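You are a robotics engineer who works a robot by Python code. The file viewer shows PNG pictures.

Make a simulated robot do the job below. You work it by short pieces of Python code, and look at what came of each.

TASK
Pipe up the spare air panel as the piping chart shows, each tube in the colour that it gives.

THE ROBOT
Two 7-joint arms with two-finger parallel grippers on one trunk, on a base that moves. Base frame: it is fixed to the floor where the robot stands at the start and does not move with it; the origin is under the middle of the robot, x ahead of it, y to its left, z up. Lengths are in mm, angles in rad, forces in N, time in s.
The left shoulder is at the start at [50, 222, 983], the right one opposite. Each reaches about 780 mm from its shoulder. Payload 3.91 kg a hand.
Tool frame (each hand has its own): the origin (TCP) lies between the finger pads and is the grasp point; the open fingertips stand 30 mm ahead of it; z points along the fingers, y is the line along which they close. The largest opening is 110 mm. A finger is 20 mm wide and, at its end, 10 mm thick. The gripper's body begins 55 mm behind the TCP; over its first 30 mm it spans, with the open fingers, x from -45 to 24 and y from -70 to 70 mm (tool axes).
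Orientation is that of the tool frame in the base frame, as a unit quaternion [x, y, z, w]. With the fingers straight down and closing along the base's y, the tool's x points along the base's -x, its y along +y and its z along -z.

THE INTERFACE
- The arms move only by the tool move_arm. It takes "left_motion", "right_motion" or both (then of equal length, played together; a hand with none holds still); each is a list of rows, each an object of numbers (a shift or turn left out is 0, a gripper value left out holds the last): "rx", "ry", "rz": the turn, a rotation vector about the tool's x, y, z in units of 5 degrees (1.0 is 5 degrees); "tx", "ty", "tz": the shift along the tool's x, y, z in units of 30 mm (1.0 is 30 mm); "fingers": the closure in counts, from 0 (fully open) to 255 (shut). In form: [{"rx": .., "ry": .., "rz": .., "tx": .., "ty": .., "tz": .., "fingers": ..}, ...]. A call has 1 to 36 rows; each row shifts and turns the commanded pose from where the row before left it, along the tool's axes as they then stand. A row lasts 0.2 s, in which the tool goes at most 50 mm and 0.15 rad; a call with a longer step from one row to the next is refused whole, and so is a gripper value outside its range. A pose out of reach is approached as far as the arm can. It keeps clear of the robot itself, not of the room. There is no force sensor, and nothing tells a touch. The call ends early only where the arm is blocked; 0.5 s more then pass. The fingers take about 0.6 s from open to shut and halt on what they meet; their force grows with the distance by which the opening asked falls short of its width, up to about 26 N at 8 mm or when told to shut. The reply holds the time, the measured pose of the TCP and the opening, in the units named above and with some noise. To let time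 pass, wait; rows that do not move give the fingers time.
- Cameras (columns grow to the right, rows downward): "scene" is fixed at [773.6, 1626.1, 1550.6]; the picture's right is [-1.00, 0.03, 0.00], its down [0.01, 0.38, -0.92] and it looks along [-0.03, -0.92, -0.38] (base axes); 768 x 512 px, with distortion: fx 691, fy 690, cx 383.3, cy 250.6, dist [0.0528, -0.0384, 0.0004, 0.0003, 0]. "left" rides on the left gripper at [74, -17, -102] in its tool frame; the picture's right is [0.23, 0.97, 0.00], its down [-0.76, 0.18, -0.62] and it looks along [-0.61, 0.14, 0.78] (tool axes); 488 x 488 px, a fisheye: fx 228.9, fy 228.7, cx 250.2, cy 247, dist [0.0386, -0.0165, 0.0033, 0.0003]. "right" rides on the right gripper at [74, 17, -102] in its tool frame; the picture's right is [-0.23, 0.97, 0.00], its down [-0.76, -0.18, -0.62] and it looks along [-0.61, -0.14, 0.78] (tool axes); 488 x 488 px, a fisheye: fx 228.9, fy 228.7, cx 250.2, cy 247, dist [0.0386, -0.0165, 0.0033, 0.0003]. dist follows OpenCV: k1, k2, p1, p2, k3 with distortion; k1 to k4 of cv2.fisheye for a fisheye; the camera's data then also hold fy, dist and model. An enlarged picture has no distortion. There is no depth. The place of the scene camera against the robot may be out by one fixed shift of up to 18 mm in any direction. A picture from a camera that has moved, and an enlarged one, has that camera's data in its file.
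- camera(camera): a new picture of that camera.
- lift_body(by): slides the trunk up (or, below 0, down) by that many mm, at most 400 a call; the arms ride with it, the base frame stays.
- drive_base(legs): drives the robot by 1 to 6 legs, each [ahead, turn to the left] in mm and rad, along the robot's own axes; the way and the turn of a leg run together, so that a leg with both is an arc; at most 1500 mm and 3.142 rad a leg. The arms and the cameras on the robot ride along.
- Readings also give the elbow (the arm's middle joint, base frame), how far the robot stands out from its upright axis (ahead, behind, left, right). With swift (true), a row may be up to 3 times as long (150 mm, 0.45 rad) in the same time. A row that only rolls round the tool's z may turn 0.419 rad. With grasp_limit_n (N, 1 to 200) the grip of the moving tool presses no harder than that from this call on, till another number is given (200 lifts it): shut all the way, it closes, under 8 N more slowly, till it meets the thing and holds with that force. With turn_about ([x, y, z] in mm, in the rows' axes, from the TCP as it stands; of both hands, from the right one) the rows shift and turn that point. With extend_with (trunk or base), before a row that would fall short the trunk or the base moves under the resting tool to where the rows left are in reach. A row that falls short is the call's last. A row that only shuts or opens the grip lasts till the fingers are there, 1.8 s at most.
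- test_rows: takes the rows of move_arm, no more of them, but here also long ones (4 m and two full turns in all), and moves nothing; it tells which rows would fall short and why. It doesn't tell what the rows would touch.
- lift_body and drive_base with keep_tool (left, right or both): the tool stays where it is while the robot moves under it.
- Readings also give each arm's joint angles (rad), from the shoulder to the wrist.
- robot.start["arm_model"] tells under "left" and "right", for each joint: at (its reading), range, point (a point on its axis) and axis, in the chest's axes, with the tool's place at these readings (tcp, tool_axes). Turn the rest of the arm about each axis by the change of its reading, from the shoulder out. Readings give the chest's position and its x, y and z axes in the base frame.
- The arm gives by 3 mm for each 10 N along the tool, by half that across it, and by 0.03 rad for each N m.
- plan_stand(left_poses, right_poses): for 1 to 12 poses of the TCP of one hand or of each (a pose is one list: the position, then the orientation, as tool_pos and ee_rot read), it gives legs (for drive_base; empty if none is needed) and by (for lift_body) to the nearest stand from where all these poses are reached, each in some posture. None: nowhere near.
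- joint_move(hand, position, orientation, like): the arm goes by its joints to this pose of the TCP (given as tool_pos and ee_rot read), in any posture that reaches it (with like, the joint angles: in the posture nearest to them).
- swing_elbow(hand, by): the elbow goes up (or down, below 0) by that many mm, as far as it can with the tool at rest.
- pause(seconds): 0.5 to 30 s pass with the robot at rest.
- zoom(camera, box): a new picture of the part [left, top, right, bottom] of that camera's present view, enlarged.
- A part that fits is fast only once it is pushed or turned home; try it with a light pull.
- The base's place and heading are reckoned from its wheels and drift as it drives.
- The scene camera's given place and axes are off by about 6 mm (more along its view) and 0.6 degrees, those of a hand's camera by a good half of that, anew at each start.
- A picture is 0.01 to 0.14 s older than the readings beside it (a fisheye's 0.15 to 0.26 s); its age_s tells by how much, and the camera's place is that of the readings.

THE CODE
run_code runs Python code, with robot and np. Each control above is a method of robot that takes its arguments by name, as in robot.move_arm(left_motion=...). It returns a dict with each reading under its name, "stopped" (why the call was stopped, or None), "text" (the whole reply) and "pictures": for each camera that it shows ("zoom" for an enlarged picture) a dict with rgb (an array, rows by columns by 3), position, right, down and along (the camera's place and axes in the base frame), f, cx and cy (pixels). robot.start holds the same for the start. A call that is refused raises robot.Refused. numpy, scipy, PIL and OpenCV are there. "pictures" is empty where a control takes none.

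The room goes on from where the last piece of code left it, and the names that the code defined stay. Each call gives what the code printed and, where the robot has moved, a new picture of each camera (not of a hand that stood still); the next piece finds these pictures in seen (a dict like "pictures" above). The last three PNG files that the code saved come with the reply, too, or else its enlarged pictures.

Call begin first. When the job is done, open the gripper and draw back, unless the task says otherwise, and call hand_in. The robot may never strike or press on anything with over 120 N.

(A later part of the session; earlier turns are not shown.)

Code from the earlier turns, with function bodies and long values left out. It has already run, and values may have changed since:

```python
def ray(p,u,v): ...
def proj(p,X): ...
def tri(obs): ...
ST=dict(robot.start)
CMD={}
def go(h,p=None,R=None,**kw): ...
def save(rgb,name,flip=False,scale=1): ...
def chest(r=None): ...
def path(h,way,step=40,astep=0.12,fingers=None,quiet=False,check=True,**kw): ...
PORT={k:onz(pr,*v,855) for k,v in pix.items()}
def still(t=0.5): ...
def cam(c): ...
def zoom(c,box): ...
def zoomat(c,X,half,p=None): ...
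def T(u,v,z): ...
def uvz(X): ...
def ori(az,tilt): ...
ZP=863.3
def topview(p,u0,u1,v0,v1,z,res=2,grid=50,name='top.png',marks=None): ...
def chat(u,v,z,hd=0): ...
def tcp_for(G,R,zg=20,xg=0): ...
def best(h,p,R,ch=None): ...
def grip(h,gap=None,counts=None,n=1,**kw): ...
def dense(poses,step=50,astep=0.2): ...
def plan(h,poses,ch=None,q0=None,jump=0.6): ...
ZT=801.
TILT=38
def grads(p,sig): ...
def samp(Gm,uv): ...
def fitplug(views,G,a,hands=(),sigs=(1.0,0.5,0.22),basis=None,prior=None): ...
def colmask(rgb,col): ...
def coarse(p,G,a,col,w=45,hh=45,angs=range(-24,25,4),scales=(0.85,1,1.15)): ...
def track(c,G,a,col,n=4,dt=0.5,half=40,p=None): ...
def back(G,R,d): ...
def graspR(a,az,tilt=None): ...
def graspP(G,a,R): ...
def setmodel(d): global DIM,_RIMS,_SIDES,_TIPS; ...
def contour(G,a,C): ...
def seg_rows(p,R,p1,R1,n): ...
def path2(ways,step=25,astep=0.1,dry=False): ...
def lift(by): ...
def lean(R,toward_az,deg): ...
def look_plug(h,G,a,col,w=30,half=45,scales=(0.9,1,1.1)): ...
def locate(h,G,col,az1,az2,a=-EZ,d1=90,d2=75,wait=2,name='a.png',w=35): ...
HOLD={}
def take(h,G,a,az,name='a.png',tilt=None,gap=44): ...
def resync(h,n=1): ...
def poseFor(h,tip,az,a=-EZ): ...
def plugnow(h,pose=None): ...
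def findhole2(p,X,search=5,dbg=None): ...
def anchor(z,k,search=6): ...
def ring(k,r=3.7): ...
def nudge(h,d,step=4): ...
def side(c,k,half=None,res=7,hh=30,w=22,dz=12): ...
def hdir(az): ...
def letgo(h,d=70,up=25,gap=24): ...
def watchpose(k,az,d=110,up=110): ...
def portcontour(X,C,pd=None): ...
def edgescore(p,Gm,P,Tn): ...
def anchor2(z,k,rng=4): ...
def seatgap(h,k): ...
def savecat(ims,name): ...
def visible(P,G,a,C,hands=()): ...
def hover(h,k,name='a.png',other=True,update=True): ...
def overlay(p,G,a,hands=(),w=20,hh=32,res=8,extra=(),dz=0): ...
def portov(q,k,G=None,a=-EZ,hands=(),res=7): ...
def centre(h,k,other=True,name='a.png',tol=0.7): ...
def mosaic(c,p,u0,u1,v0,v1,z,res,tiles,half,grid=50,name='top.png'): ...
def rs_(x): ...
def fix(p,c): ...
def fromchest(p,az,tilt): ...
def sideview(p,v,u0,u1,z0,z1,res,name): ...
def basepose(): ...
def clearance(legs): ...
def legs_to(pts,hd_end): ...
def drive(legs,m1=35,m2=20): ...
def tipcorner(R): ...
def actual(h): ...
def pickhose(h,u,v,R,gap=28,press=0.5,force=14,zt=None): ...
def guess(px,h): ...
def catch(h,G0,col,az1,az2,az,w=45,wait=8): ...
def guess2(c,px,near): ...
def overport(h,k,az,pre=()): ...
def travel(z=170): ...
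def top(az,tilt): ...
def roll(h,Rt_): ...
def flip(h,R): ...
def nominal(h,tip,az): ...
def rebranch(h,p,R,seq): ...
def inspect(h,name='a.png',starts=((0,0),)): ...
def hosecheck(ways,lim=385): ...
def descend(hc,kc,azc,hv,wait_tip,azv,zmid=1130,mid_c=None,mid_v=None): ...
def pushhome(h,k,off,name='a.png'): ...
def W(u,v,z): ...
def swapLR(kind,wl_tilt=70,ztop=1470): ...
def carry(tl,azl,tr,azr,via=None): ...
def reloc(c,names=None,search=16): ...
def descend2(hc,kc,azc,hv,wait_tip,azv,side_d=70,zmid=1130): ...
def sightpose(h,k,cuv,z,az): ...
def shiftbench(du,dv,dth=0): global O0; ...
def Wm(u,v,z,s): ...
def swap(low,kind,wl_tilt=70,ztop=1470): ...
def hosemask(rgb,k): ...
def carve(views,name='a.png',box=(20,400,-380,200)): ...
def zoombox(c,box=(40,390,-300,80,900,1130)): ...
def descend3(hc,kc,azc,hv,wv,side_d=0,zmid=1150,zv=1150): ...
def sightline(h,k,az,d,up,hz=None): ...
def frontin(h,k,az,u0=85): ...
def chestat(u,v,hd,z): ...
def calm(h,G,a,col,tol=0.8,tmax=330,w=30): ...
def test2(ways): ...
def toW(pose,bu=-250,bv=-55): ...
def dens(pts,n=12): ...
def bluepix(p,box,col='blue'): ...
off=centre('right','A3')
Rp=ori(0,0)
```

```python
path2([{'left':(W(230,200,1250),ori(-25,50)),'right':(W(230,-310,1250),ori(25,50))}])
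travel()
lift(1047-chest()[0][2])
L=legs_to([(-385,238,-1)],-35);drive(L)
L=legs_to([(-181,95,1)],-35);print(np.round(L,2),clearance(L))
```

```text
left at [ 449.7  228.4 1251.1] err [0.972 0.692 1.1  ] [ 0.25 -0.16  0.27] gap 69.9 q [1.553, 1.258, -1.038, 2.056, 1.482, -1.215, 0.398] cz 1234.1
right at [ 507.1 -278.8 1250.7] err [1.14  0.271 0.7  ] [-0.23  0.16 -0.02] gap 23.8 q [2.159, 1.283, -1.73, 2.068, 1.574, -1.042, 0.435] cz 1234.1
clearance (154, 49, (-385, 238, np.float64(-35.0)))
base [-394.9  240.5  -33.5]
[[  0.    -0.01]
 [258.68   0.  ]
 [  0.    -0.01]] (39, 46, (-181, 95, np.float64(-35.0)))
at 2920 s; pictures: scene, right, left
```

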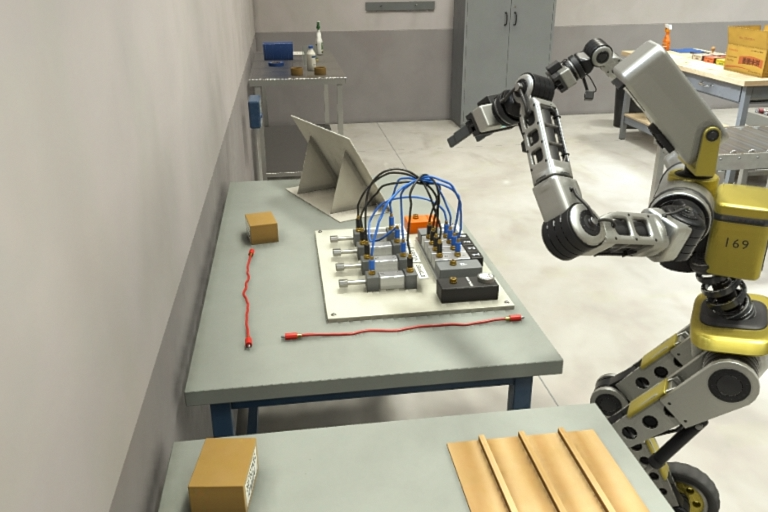

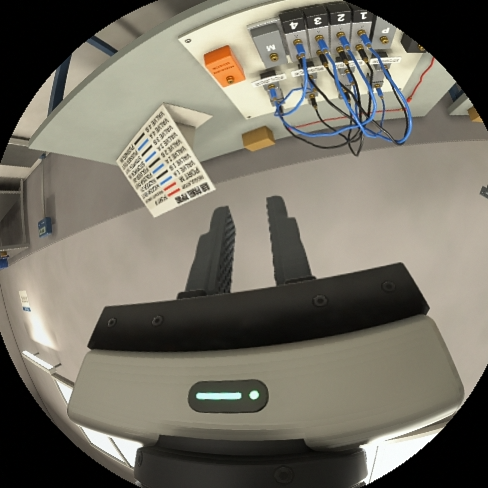

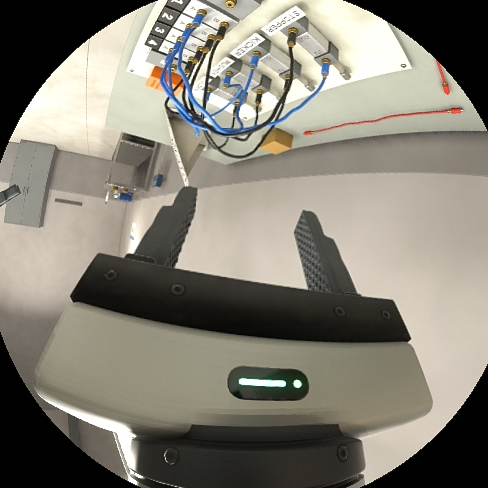

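```python
drive([[255,0]])
R=ori(-52,47);Pp=T(645,151,ZT)-tipcorner(R);print(best('left',Pp,R))
seq=[(T(520,200,1220),ori(-55,58)),(T(590,230,1050),ori(-52,45)),(T(600,220,950),ori(-52,40))]
print(plan('left',[CMD['left']]+seq+[(Pp,R)],q0=ST['left_joint angles'])[0])
path('left',seq,step=25);still(0.5);print(uvz(np.array(ST['left_elbow'])))
p=cam('left');topview(p,520,760,20,340,ZT+3,res=2.5,grid=20,name='a.png')
```

```text
clearance (44, 45, (-182, 100, np.float64(-33.5)))
base [-184.    93.4  -34.2]
(np.float64(0.52), array([ 1.32,  0.9 , -1.41,  0.56,  2.17, -0.83, -0.96]))
0.51
left at [1015.9  305.3  950.9] err [0.289 0.498 0.9  ] [ 0.01 -0.03 -0.3 ] gap 69.9 q [1.419, 1.112, -1.059, 0.874, 1.669, -1.232, -0.627] cz 1045.9
[ 249.897  385.029 1034.   ]
at 2928 s; pictures: scene, right, left, a.png
```

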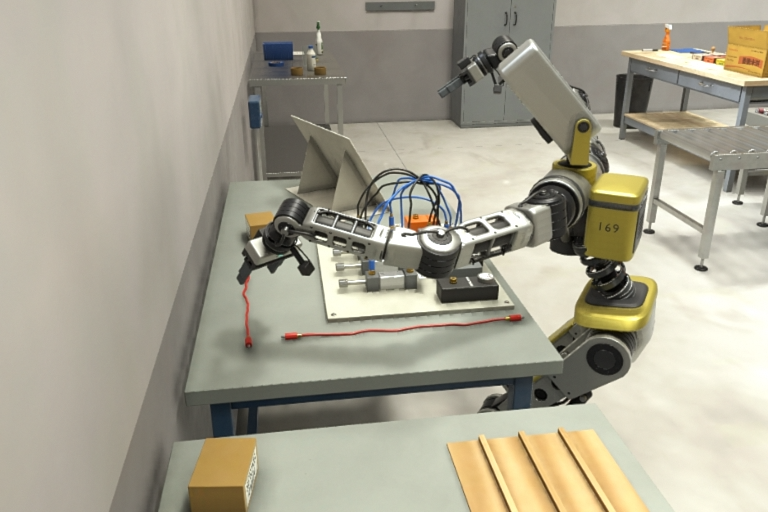

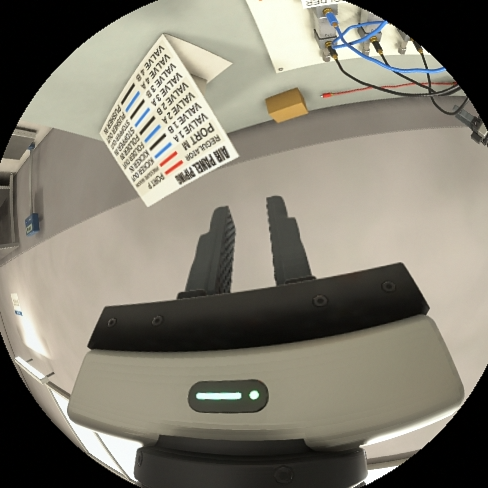

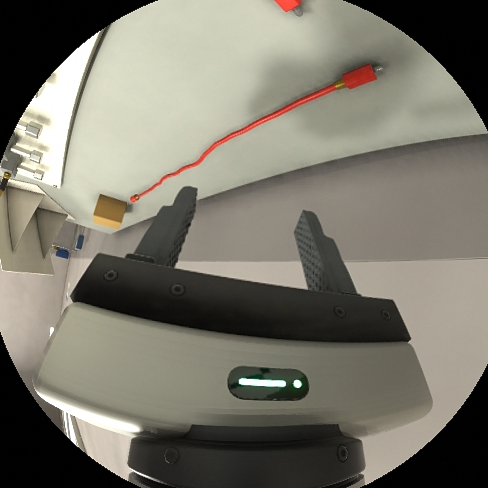

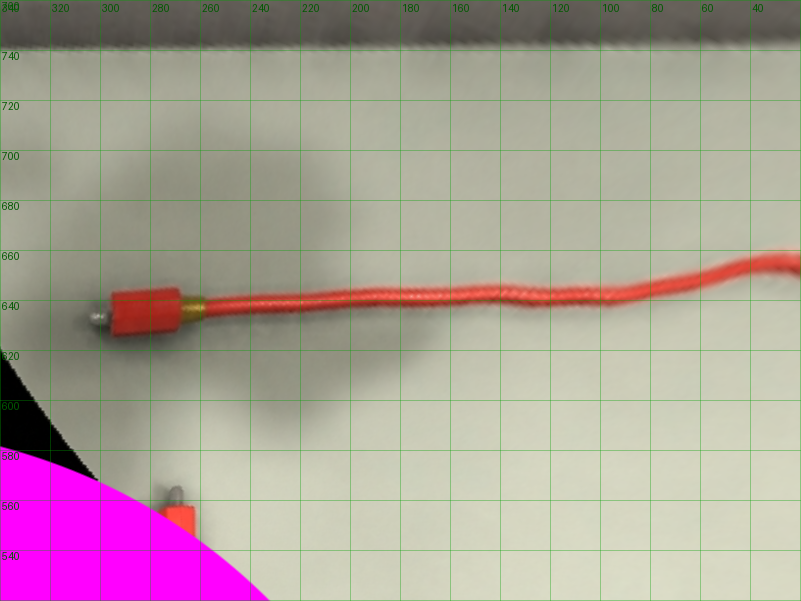

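```python
R=ori(-52,44);Pp=T(642,166,ZT)-tipcorner(R);print(best('left',Pp,R))
grip('left',38)
go('left',Pp+[0,0,60],R,step=20)
im0=pickhose('left',642,166,R,gap=38,press=-0.8);save(im0,'a.png')
```

```text
(np.float64(0.49), array([ 1.35,  0.9 , -1.42,  0.53,  2.13, -0.89, -0.94]))
left gap 37.7 None
left at [1053.3  265.8  887.6] err [-0.551  0.201 -1.927] [-0.29  0.06  0.13] gap 37.7 q [1.319, 0.923, -1.014, 0.63, 1.709, -1.059, -0.775] cz 1045.9
place error [-0.7  0.2  0.6]
down, error [-1.2  0.1  0.9]
left gap 5.2 None
gap 5.2
at 2938 s; pictures: scene, left, a.png
```

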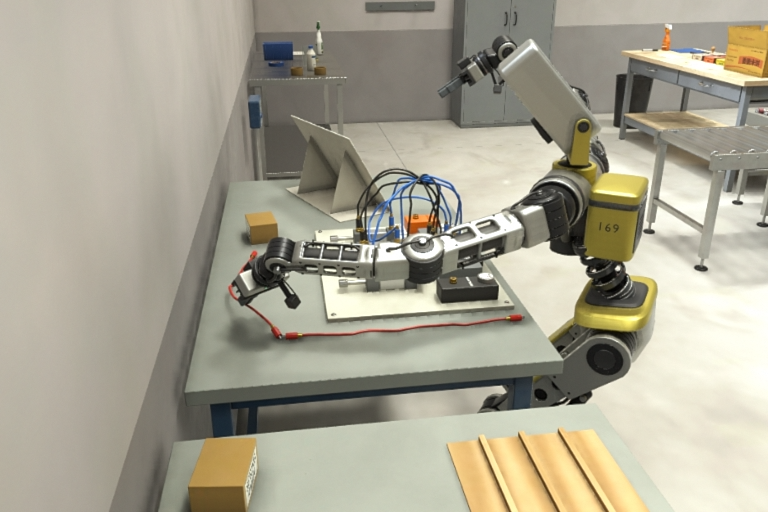

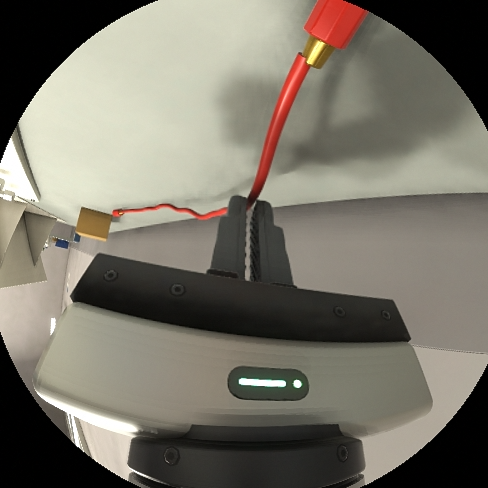

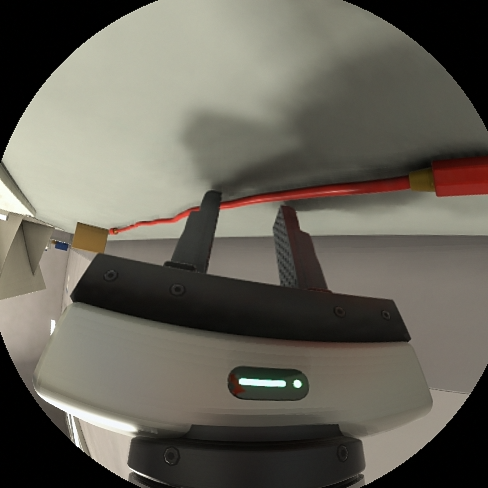

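```python
still(1)
save(zoom('left',[260,0,380,120])['rgb'],'a.png');save(zoom('scene',[225,295,315,355])['rgb'],'b.png')
```

```text
at 2942 s; pictures: scene, a.png, b.png
```

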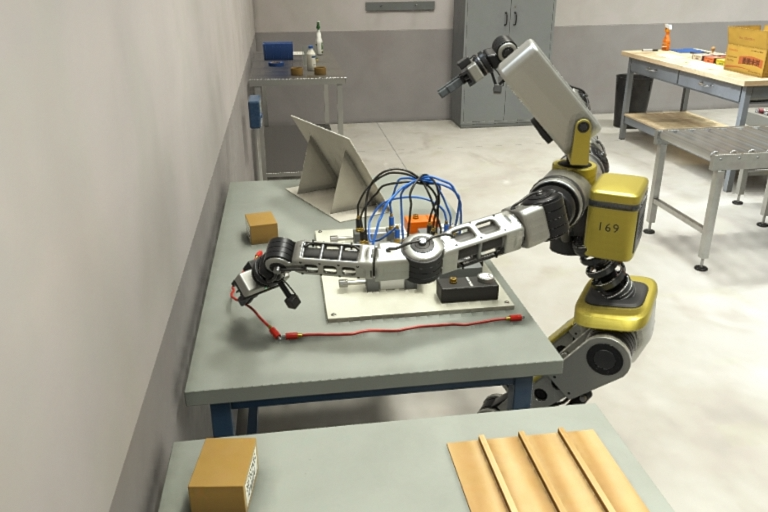

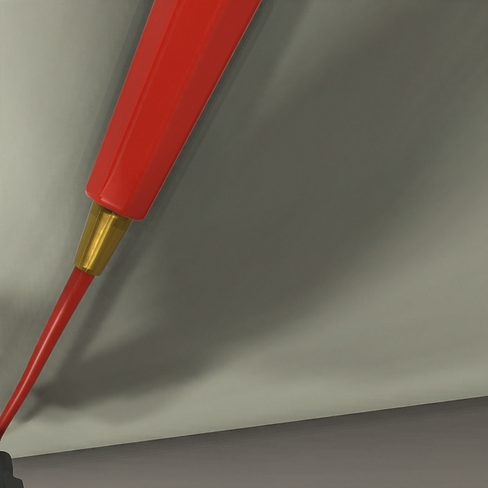

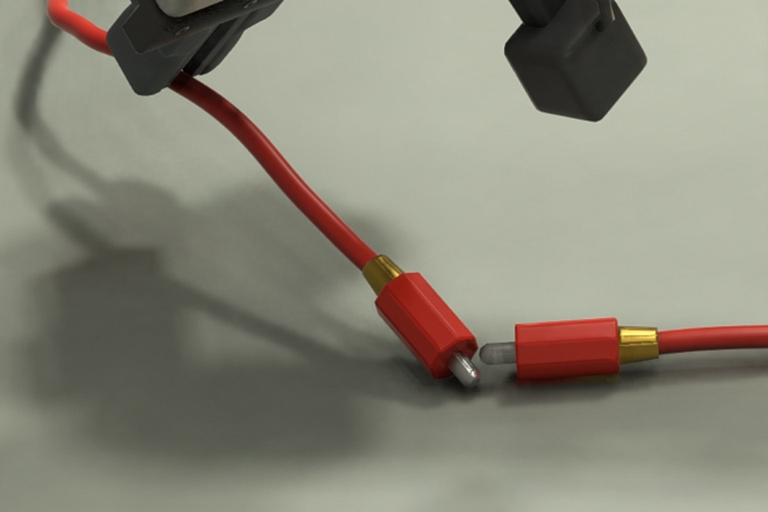

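```python
path('left',[(T(630,166,1000),ori(-55,50),20),(T(590,180,1230),ori(-55,68),20),(T(480,240,1350),ori(-55,68),20)]);still(1)
save(zoom('scene',[180,0,540,340])['rgb'],'a.png')
drive([[-280,0]])
lift(1232-chest()[0][2])
path('left',[(T(180,300,1520),ori(-62,60),20),fromchest([400,115,285],-55,55)+(20,)])
L=legs_to([(-480,-290,1)],0);print(np.round(L,2),clearance(L))
```

```text
left at [ 893.   312.  1348.9] err [-1.125  0.791 -1.1  ] [0.28 0.15 0.11] gap 5.2 q [2.265, 0.956, -0.904, 0.761, 1.511, -1.656, -0.412] cz 1048.9
clearance (55, 52, (-415, 251, np.float64(-34.2)))
base [-405.7  251.5  -34.8]
left at [ 417.1  130.4 1517.1] err [ 1.152 -2.236  0.7  ] [-0.02  0.11 -0.32] gap 5.1 q [2.122, 0.599, -0.853, 1.408, 1.869, -1.641, 0.194] cz 1233.6
[[  0.    -1.1 ]
 [546.53   0.  ]
 [  0.     1.71]] (183, 66, (-480, -290, np.float64(-0.0)))
at 2964 s; pictures: scene, right, left, a.png
```

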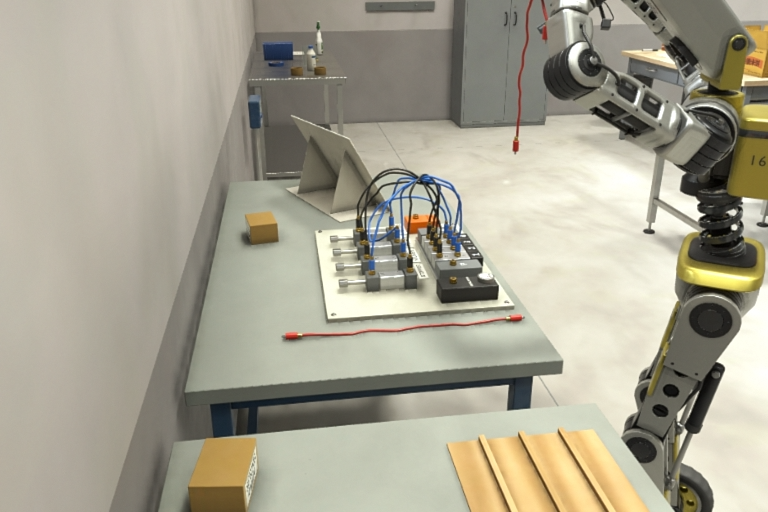

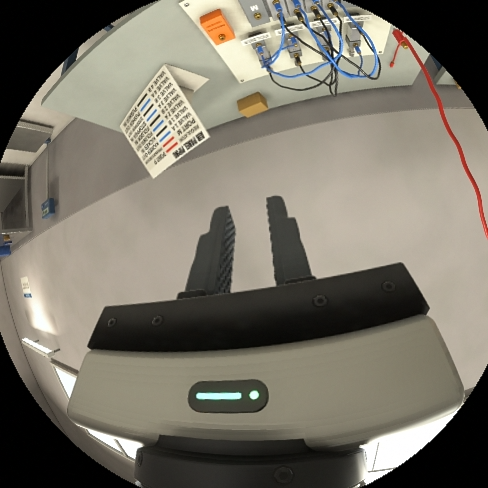

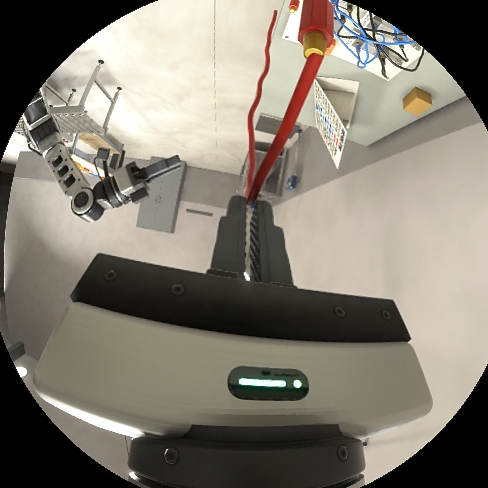

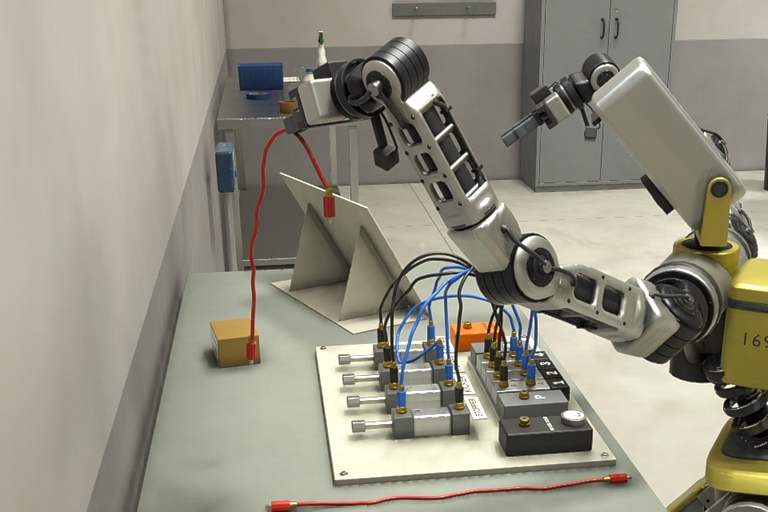

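```python
ps=cam('scene')
for px in [(652,231),(702,268),(738,200)]:
    o,d=ray(ps,*px);print(px,uvz(o-d*o[2]/d[2]).round(0))
for bu,bv in ((-390,-290),(-390,-250),(-360,-270),(-410,-270)):
    ch=chestat(bu,bv,0,1232)
    HOLD['left']=HOLD['right']=(np.array([2.5,0,24.]),np.array([0.616,0,0.788]))
    wv=sightline('left','SEN',-25,300,110,0)
    print(bu,bv,plan('right',[poseFor('right',PORT['SEN']+[0,0,300],80),poseFor('right',PORT['SEN'],80)],ch=ch)[0],
      plan('left',[(wv[0]+[0,0,200],wv[1]),wv,poseFor('left',PORT['M']+[0,0,30],10),poseFor('left',PORT['M'],10)],ch=ch)[0],[float(best('left',*p,ch)[0]) for p in (wv,poseFor('left',PORT['M'],10))],uvz(plugnow('left',wv)[0]))
HOLD.clear()
```

```text
(652, 231) [-1698. -2214.     0.]
(702, 268) [-1681. -1633.     0.]
(738, 200) [-2588. -2700.     0.]
-390 -290 0.73 0.16 [0.31, 0.71] [  27.024 -181.215  918.03 ]
-390 -250 0.69 0.24 [0.37, 0.66] [  27.024 -181.215  918.03 ]
-360 -270 0.74 0.1 [0.25, 0.64] [  27.024 -181.215  918.03 ]
-410 -270 0.68 0.27 [0.4, 0.71] [  27.024 -181.215  918.03 ]
at 2968 s; pictures: none, as the robot has not moved
```

```python
drive(legs_to([(-490,-265,1)],0))
go('right',W(170,-340,1200),ori(50,TILT));still(30);still(15)
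save(zoom('scene',[400,0,700,200])['rgb'],'a.png')
```

```text
clearance (179, 66, (-490, -265, np.float64(-0.0)))
base [-474.3 -273.1    0.3]
right at [ 440.6 -540.7 1198.9] err [-0.205  2.414 -1.1  ] [0.26 0.07 0.33] gap 23.8 q [2.011, 1.452, -1.627, 2.044, 1.962, -1.234, -0.248] cz 1232.8
at 3052 s; pictures: scene, right, left, a.png
```

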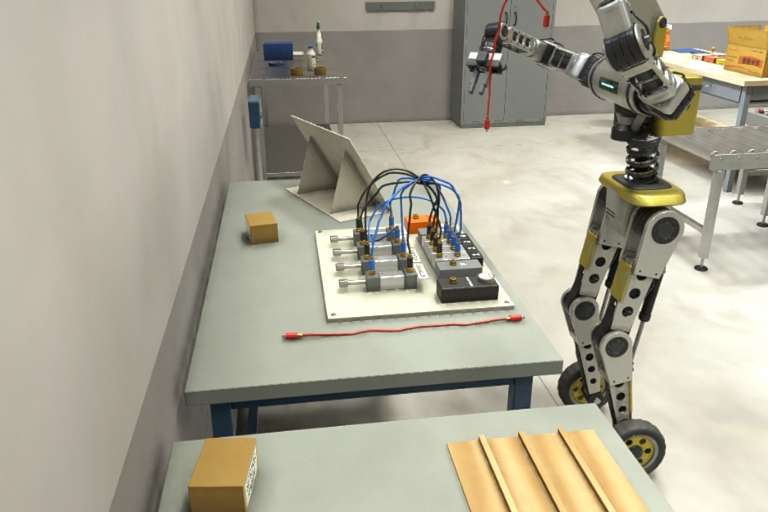

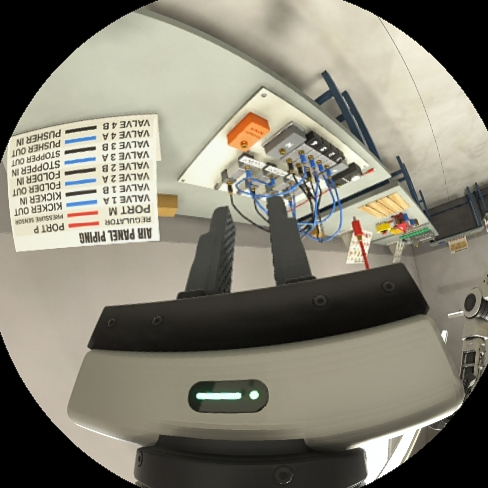

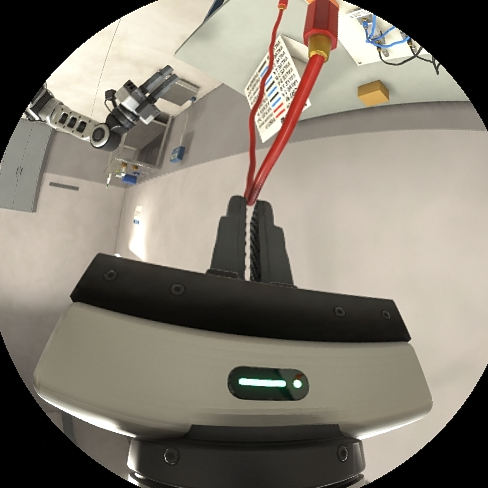

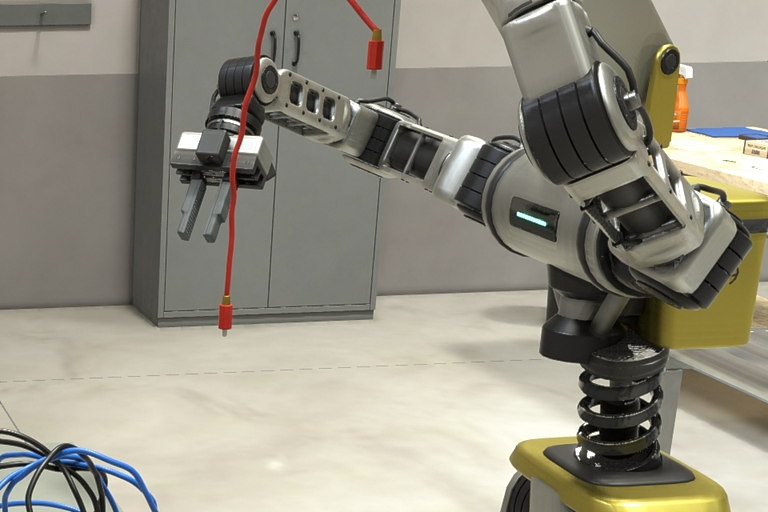

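```python
ps=cam('scene');pr=cam('right')
q=bluepix(ps,(475,110,500,135),'red');q2=bluepix(pr,(345,212,370,240),'red');print(q,q2)
G0=guess(q,'left');Gt,e=tri([(ps,*q),(pr,*q2)]);print(uvz(G0),uvz(Gt),e);assert e[0]<15
Gt=guess2('right',q2,Gt)
catch('right',Gt,'red',50,90,68,w=35)
```

```text
(np.float64(486.5), np.float64(123.5)) (np.float64(356.8235294117647), np.float64(228.52941176470588))
[ -15.867 -249.457 1146.803] [ -20.977 -274.198 1141.929] [2.15, 2.15]
right gap 43.9 None
calm after 15 s [[0.9, 2.8], [0.1, 1.0]]
first sight [ -15. -258. 1140.]
located [ -13.2 -256.4 1139.1] axis [-0.01 -0.02 -1.  ] scores 2.00 1.84 7.9 miss [0.48, 0.48] moved from single view 0.6
correction [ 0.9 -0.5  1.1] plug moved 0.9, depth 0.4
right gap 19.5 None
right gap 13.7 None
in tool [ 2.2 -0.2 22.3] [0.61 0.   0.79]
at 3090 s; pictures: scene, right, a.png
```

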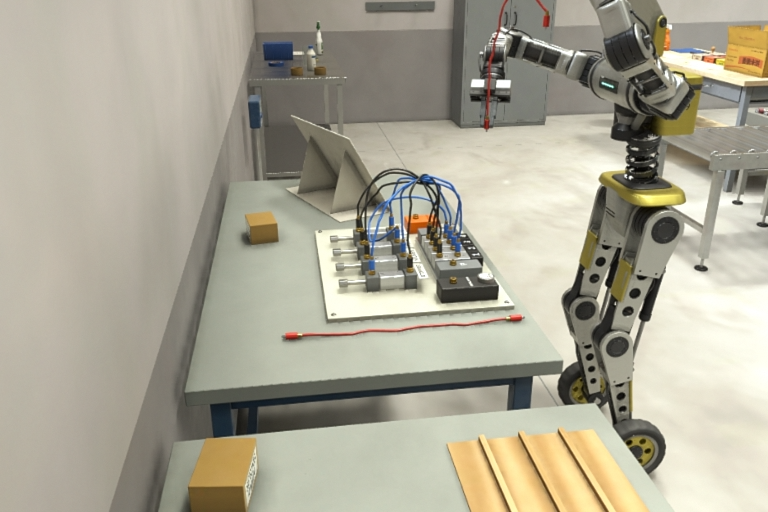

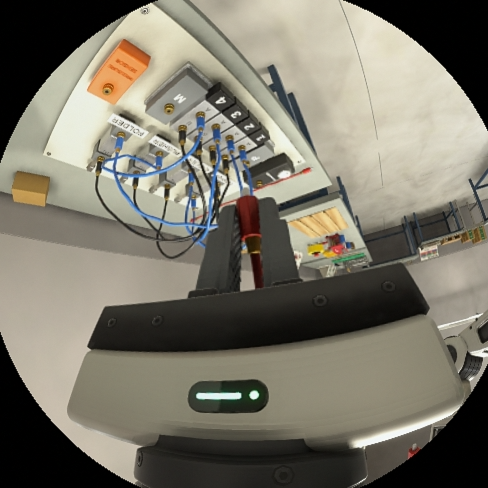

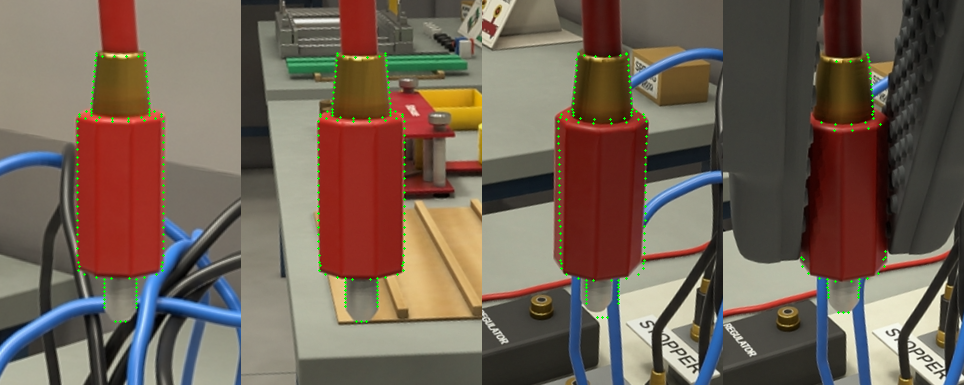

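```python
Gx=swap('left','far',wl_tilt=75);still(10)
save(zoom('scene',[400,0,700,200])['rgb'],'a.png');print(uvz(Gx),proj(cam('scene'),Gx))
```

```text
left at [ 407.3 -217.8 1203.3] err [-4.214  3.569 -0.7  ] [-0.11  0.2  -0.01] gap 5.2 q [0.993, 0.857, -0.787, 2.073, 1.901, -0.799, -0.478] cz 1231.4
right at [ 513.4 -307.9 1467.7] err [-1.524  0.414 -2.3  ] [ 0.07 -0.12  0.15] gap 13.7 q [2.342, 0.344, -1.506, 1.009, 2.021, -1.478, -0.51] cz 1231.4
left gap 44.4 None
expected at pixel [223.713 242.327]
[ -59.328 -280.056 1064.   ] [496.842 149.657]
at 3137 s; pictures: scene, right, left, a.png
```

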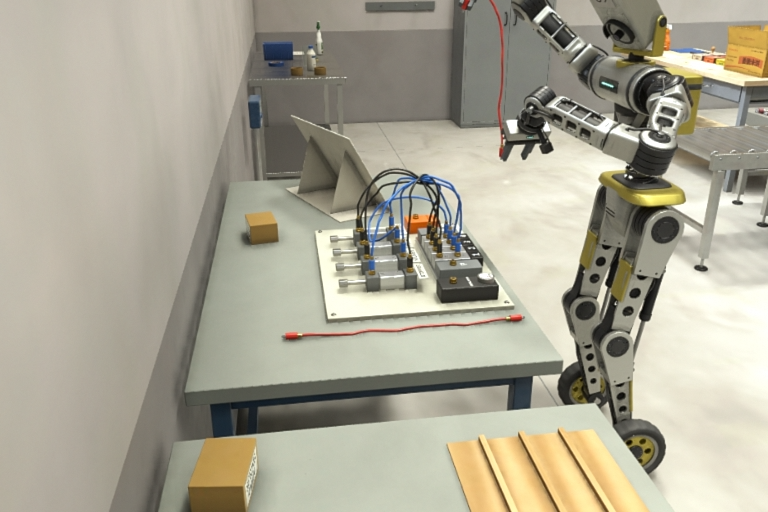

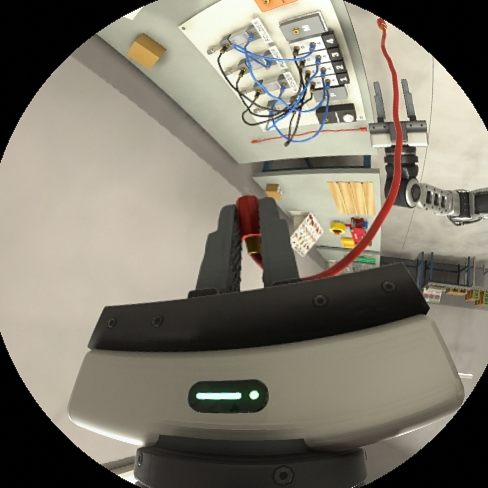

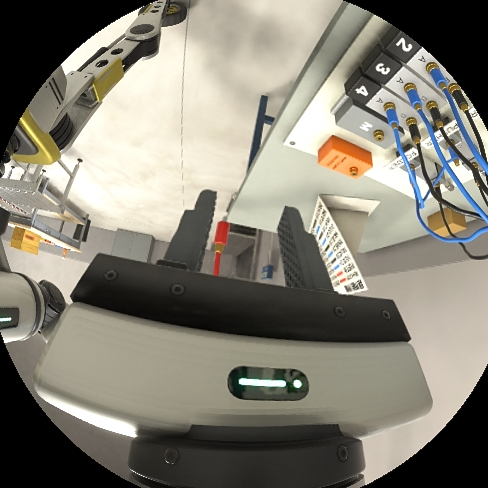

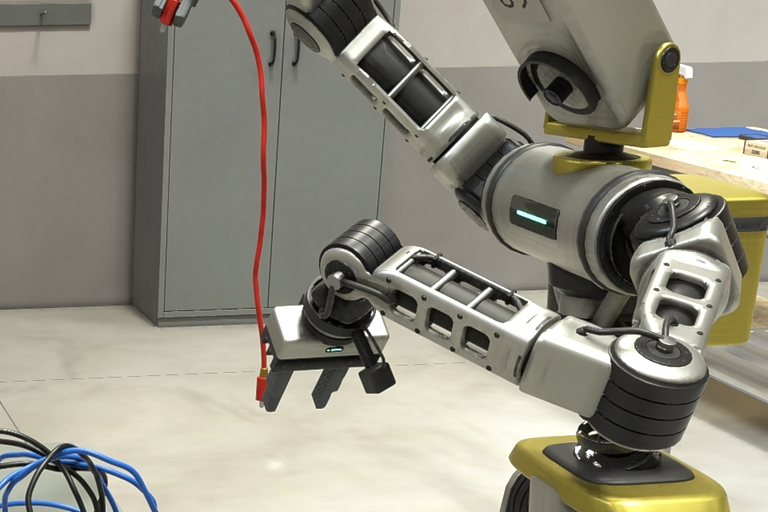

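```python
Gt,e=tri([(cam('right'),382,24),(cam('left'),222,233)]);print(uvz(Gt),e)
catch('left',guess2('left',(222,233),Gx),'red',-95,-55,-52,w=35)
```

```text
[ -63.914 -262.494 1057.696] [1.23, 1.23]
calm after 5 s [[0.0, 0.0]]
first sight [ -65. -264. 1057.]
located [ -63.2 -263.6 1056.5] axis [ 0.01  0.01 -1.  ] scores 2.00 2.00 7.3 miss [0.5, 0.5] moved from single view 0.8
correction [-3.1  1.   1.8] plug moved 1.5, depth 0.3
left gap 20.4 None
left gap 13.8 None
in tool [ 1.8  0.2 23.9] [ 0.63 -0.    0.78]
at 3183 s; pictures: scene, left, a.png
```

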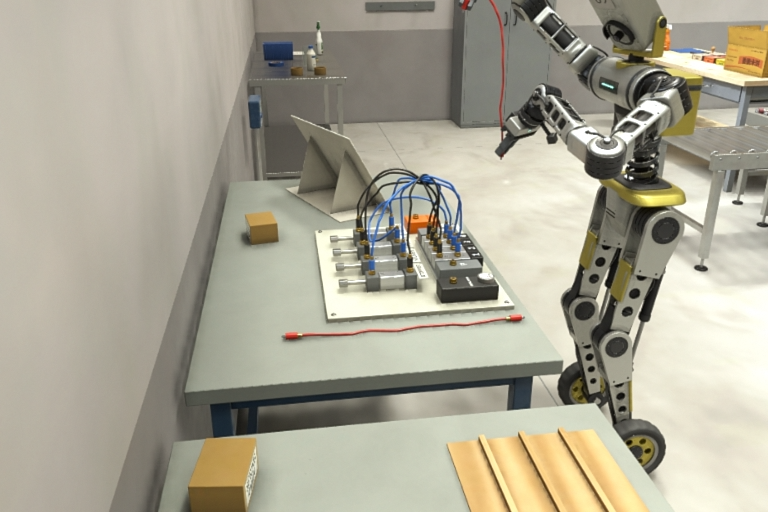

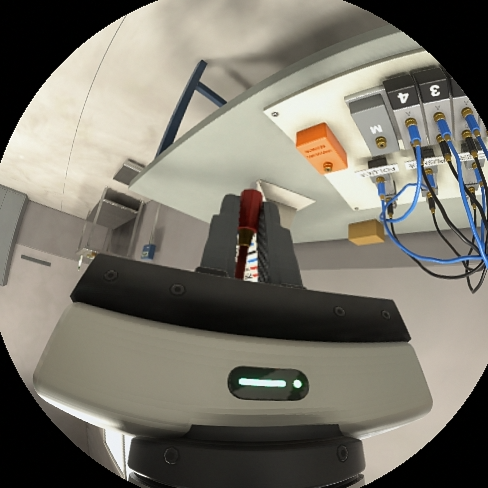

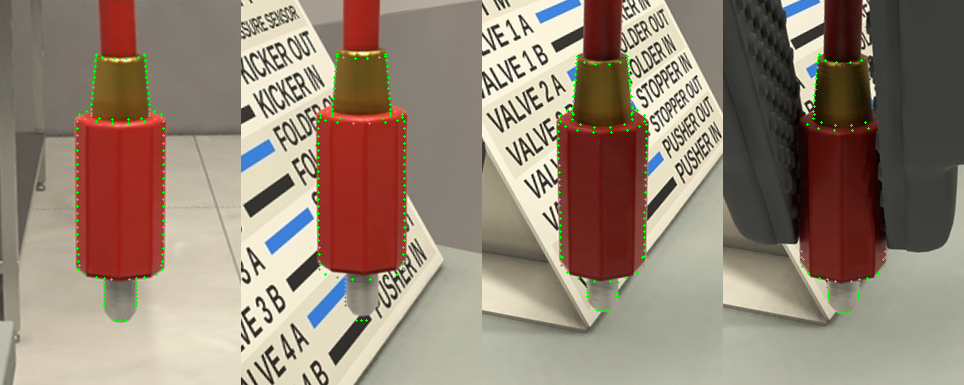

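```python
resync('left');resync('right');b=basepose()
sh=lambda u,v,z:T(u+b[0]+410,v,z)
ways=[{'left':poseFor('left',sh(30,-190,1040),-25),'right':poseFor('right',sh(150,-350,1330),76)}]
hosecheck(ways,400);print(test2(ways));path2(ways,step=18)
drive([[float(-410-basepose()[0]),0]]);resync('left');resync('right')
save(zoom('scene',[360,20,660,260])['rgb'],'b.png')
p=cam('left');topview(p,60,400,-400,160,ZP,res=2,name='a.png',marks=PORT.values())
```

```text
every row is in reach
left at [ 420.  -169.6 1082.2] err [ 0.956  0.077 -0.348] [-0.03  0.03 -0.08] gap 13.8 q [1.124, 0.731, -1.086, 2.262, 0.88, -1.51, 0.906] cz 1232.3
right at [ 565.5 -332.4 1374.2] err [-1.297 -0.268  1.652] [ 0.06  0.07 -0.14] gap 13.7 q [2.087, 0.326, -1.484, 0.745, 2.217, -1.613, -0.696] cz 1232.3
clearance (373, 353, (-410, -273, np.float64(0.3)))
base [-409.9 -275.1    0.2]
at 3194 s; pictures: scene, right, left, b.png, a.png
```

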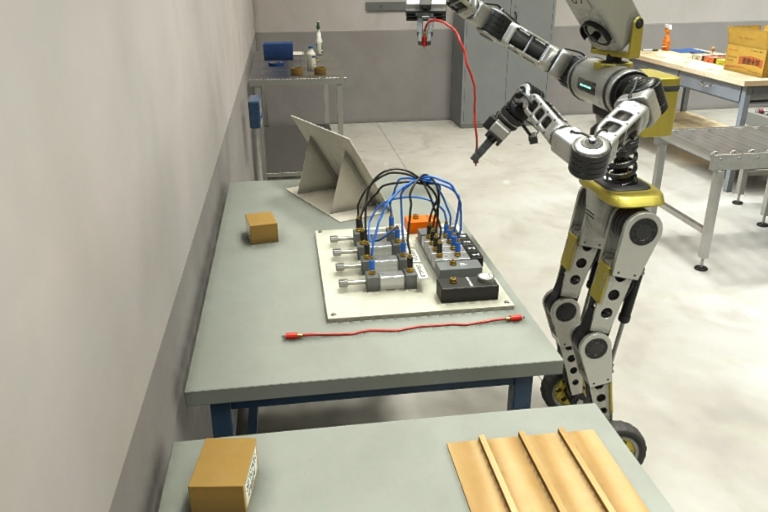

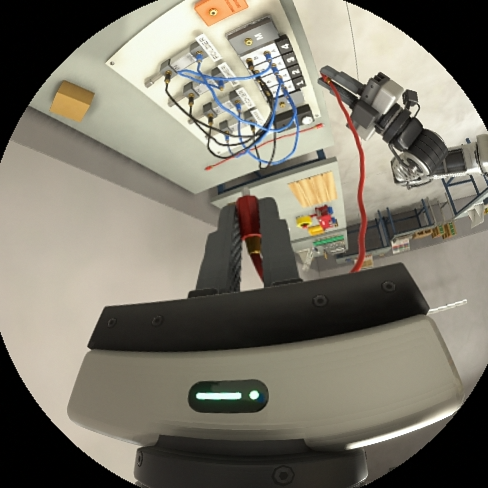

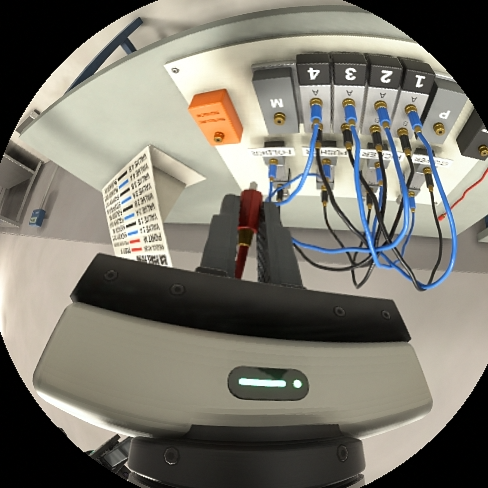

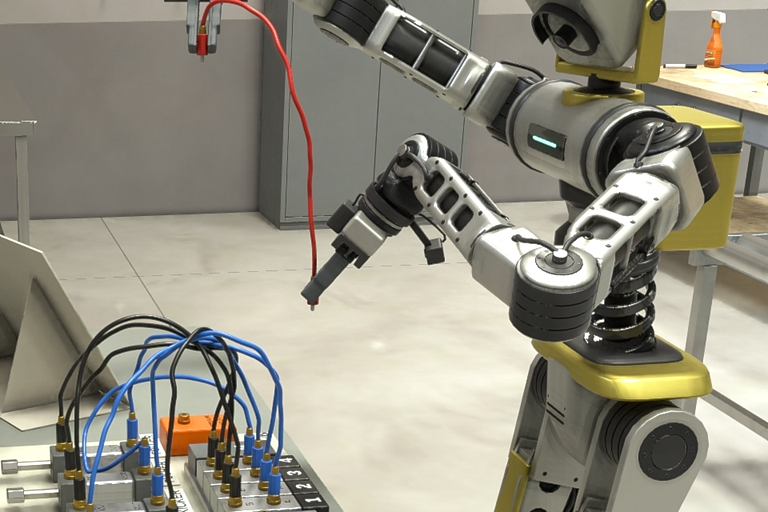

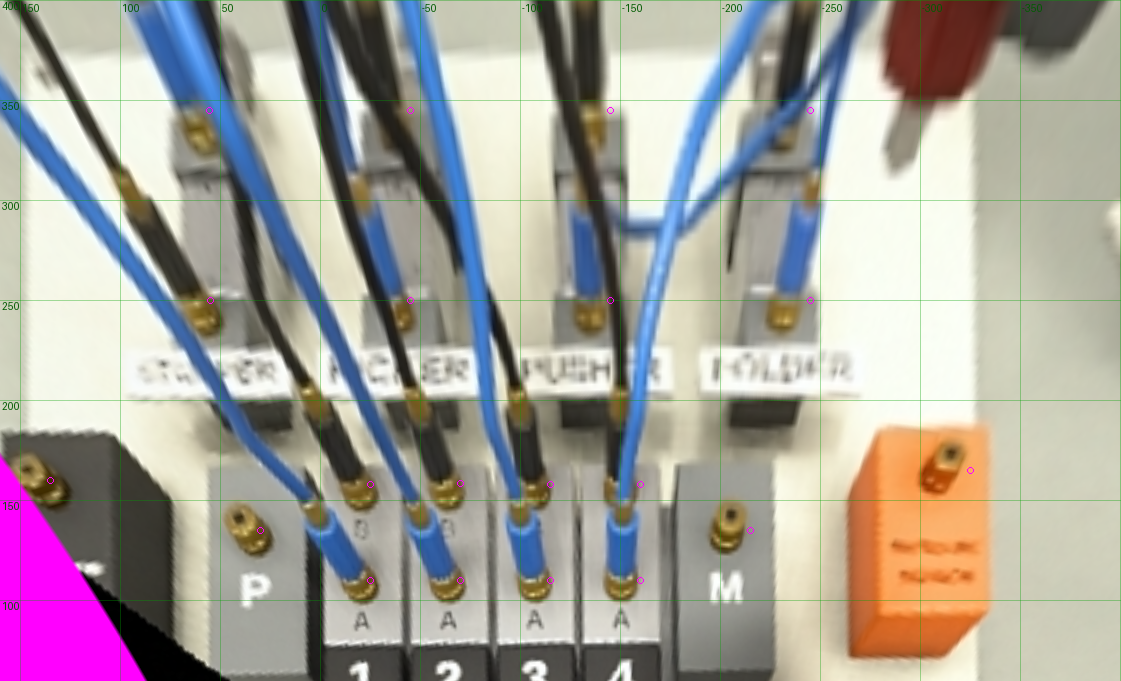

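```python
shiftbench(8,10);reloc('left',['P','M','SEN','REG'],search=10)
p=cam('left');topview(p,60,300,-400,160,ZP,res=2,name='a.png',marks=PORT.values());print(basepose())
p=cam('right');topview(p,60,300,-400,160,ZP,res=2,name='b.png',marks=PORT.values());
```

```text
{'P': [-1.0, 1.6], 'M': [1.0, 0.3]} ['SEN:0.63', 'REG:hid']
Traceback (most recent call last):
  File "code203", line 1, in <module>
    shiftbench(8,10);reloc('left',['P','M','SEN','REG'],search=10)
                     ~~~~~^^^^^^^^^^^^^^^^^^^^^^^^^^^^^^^^^^^^^^^^
  File "code88", line 10, in reloc
    D={k:uvz(x)[:2]-PUV[k] for k,x in out.items()};print({k:d.round(1).tolist() for k,d in D.items()},fail);assert len(out)>=3
                                                                                                                   ^^^^^^^^^^^
AssertionError
at 3194 s; pictures: 3201_zoom.png, 3202_zoom.png, 3203_zoom.png
```

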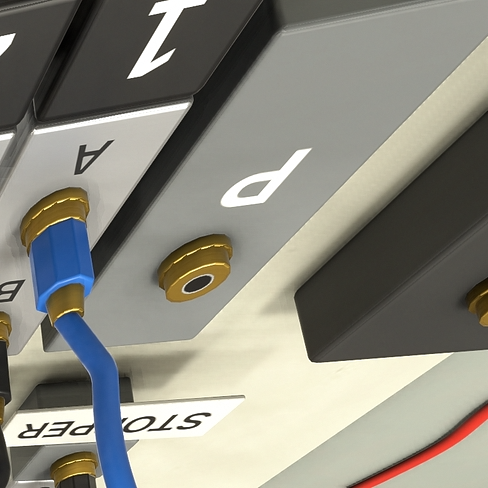

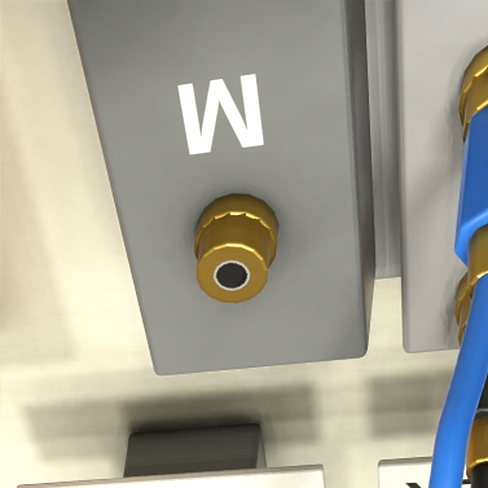

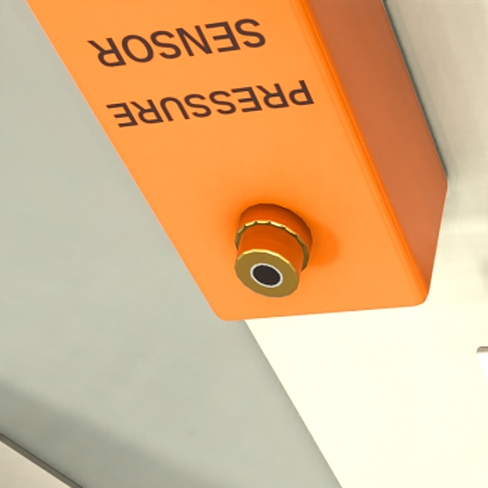

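```python
shiftbench(1,0)
S=PORT['SEN']-35*hdir(80);wv=sightline('left','SEN',-27,300,110,-2);print(uvz(plugnow('left',wv)[0]))
ways=[{'left':wv,'right':poseFor('right',np.r_[S[:2],1150],80)},{'right':poseFor('right',S+[0,0,50],80)},{'right':poseFor('right',PORT['SEN']+[0,0,30],80)},{'right':poseFor('right',PORT['SEN']+[0,0,12],80)}]
hosecheck(ways,400);print(test2(ways))
path2(ways[:2],step=15);still(1)
save(zoom('scene',[330,100,570,280])['rgb'],'a.png')
```

```text
[  32.249 -176.491  917.934]
every row is in reach
right at [ 646.4 -324.3  956.1] err [-2.966 -1.84   0.252] [-0.   -0.02  0.12] gap 13.7 q [1.367, 0.513, -1.639, 1.119, 2.056, -0.918, -1.03] cz 1230.2
at 3203 s; pictures: scene, right, left, a.png
```

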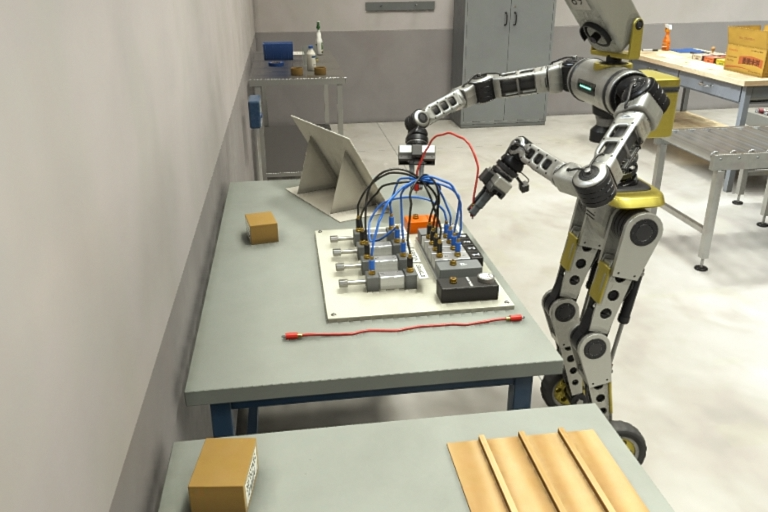

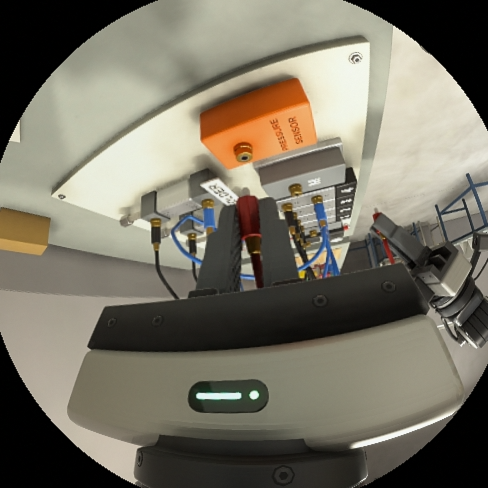

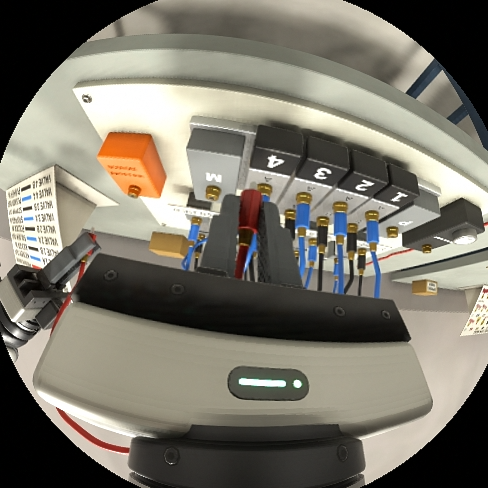

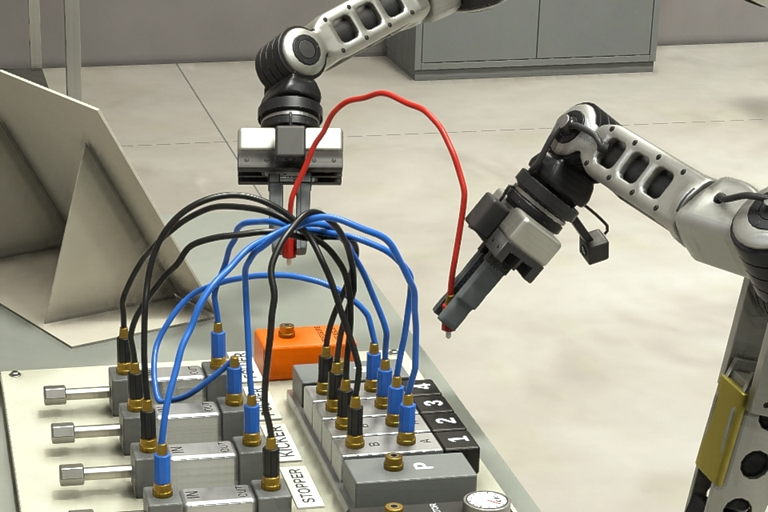

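```python
path2(ways[2:],step=10);still(1)
hover('right','SEN','b.png',update=False)
```

```text
right at [ 650.5 -287.3  918.6] err [-1.037  0.228  0.752] [-0.03 -0.04  0.2 ] gap 13.7 q [1.288, 0.374, -1.618, 0.965, 2.03, -0.883, -1.065] cz 1230.2
SEN tip [-1.27 -3.33 14.88] lean [0.4 0.9] in tool [ 3.2  0.1 20.1] 36.9 shifts [1.1, 3.4] port [6.3, 7.9] fit 7.6
at 3206 s; pictures: scene, right, b.png
```

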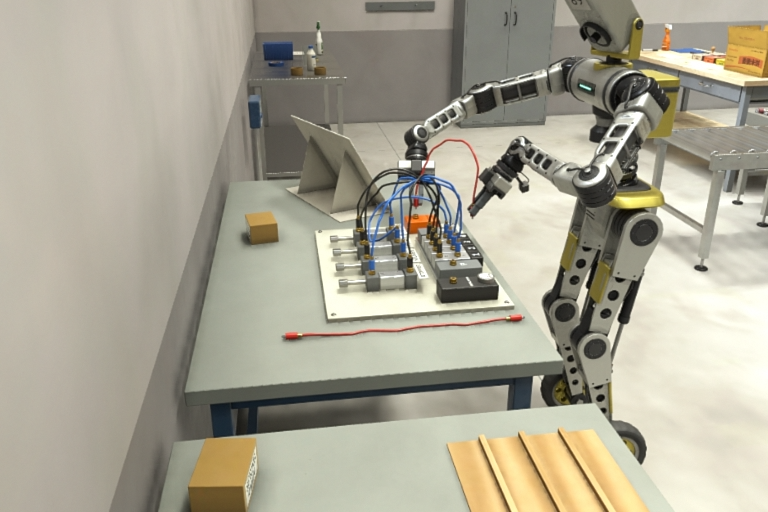

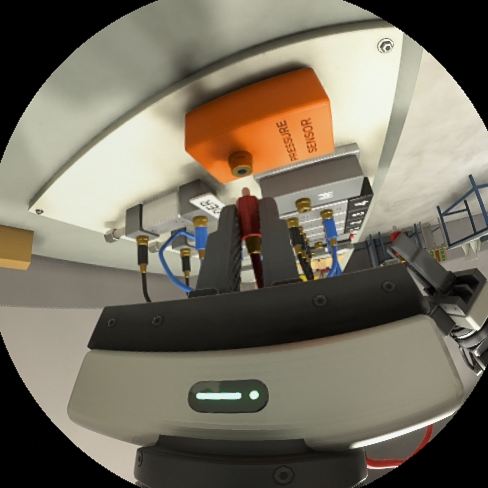

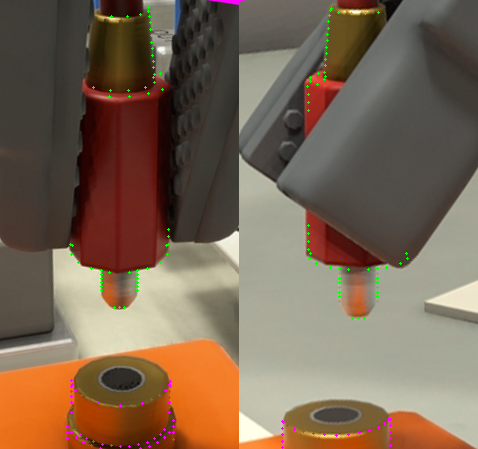

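```python
hover('right','SEN','b.png',update=True)
off=centre('right','SEN');print(off)
```

```text
SEN tip [-1.26 -3.33 14.88] lean [0.5 0.9] in tool [ 3.2  0.1 20.1] 36.9 shifts [1.1, 3.4] port [6.1, 7.9] fit 7.5
SEN tip [-1.28 -3.31 14.87] lean [0.4 0.9] in tool [ 3.2  0.1 20.1] 36.9 shifts [1.1, 3.4] port [6.3, 7.8] fit 7.6
SEN tip [0.09 0.33 4.83] lean [0.5 0.9] in tool [ 3.2  0.2 19.8] 36.9 shifts [1.6, 3.3] port [6.1, 7.4] fit 7.7
SEN tip [ 0.01 -0.21  2.69] lean [0.6 1. ] in tool [ 3.5  0.3 19.6] 36.9 shifts [1.4, 3.3] port [6.0, 7.3] fit 7.4
[ 0.032 -0.213  2.692]
at 3209 s; pictures: scene, right, b.png, a.png
```

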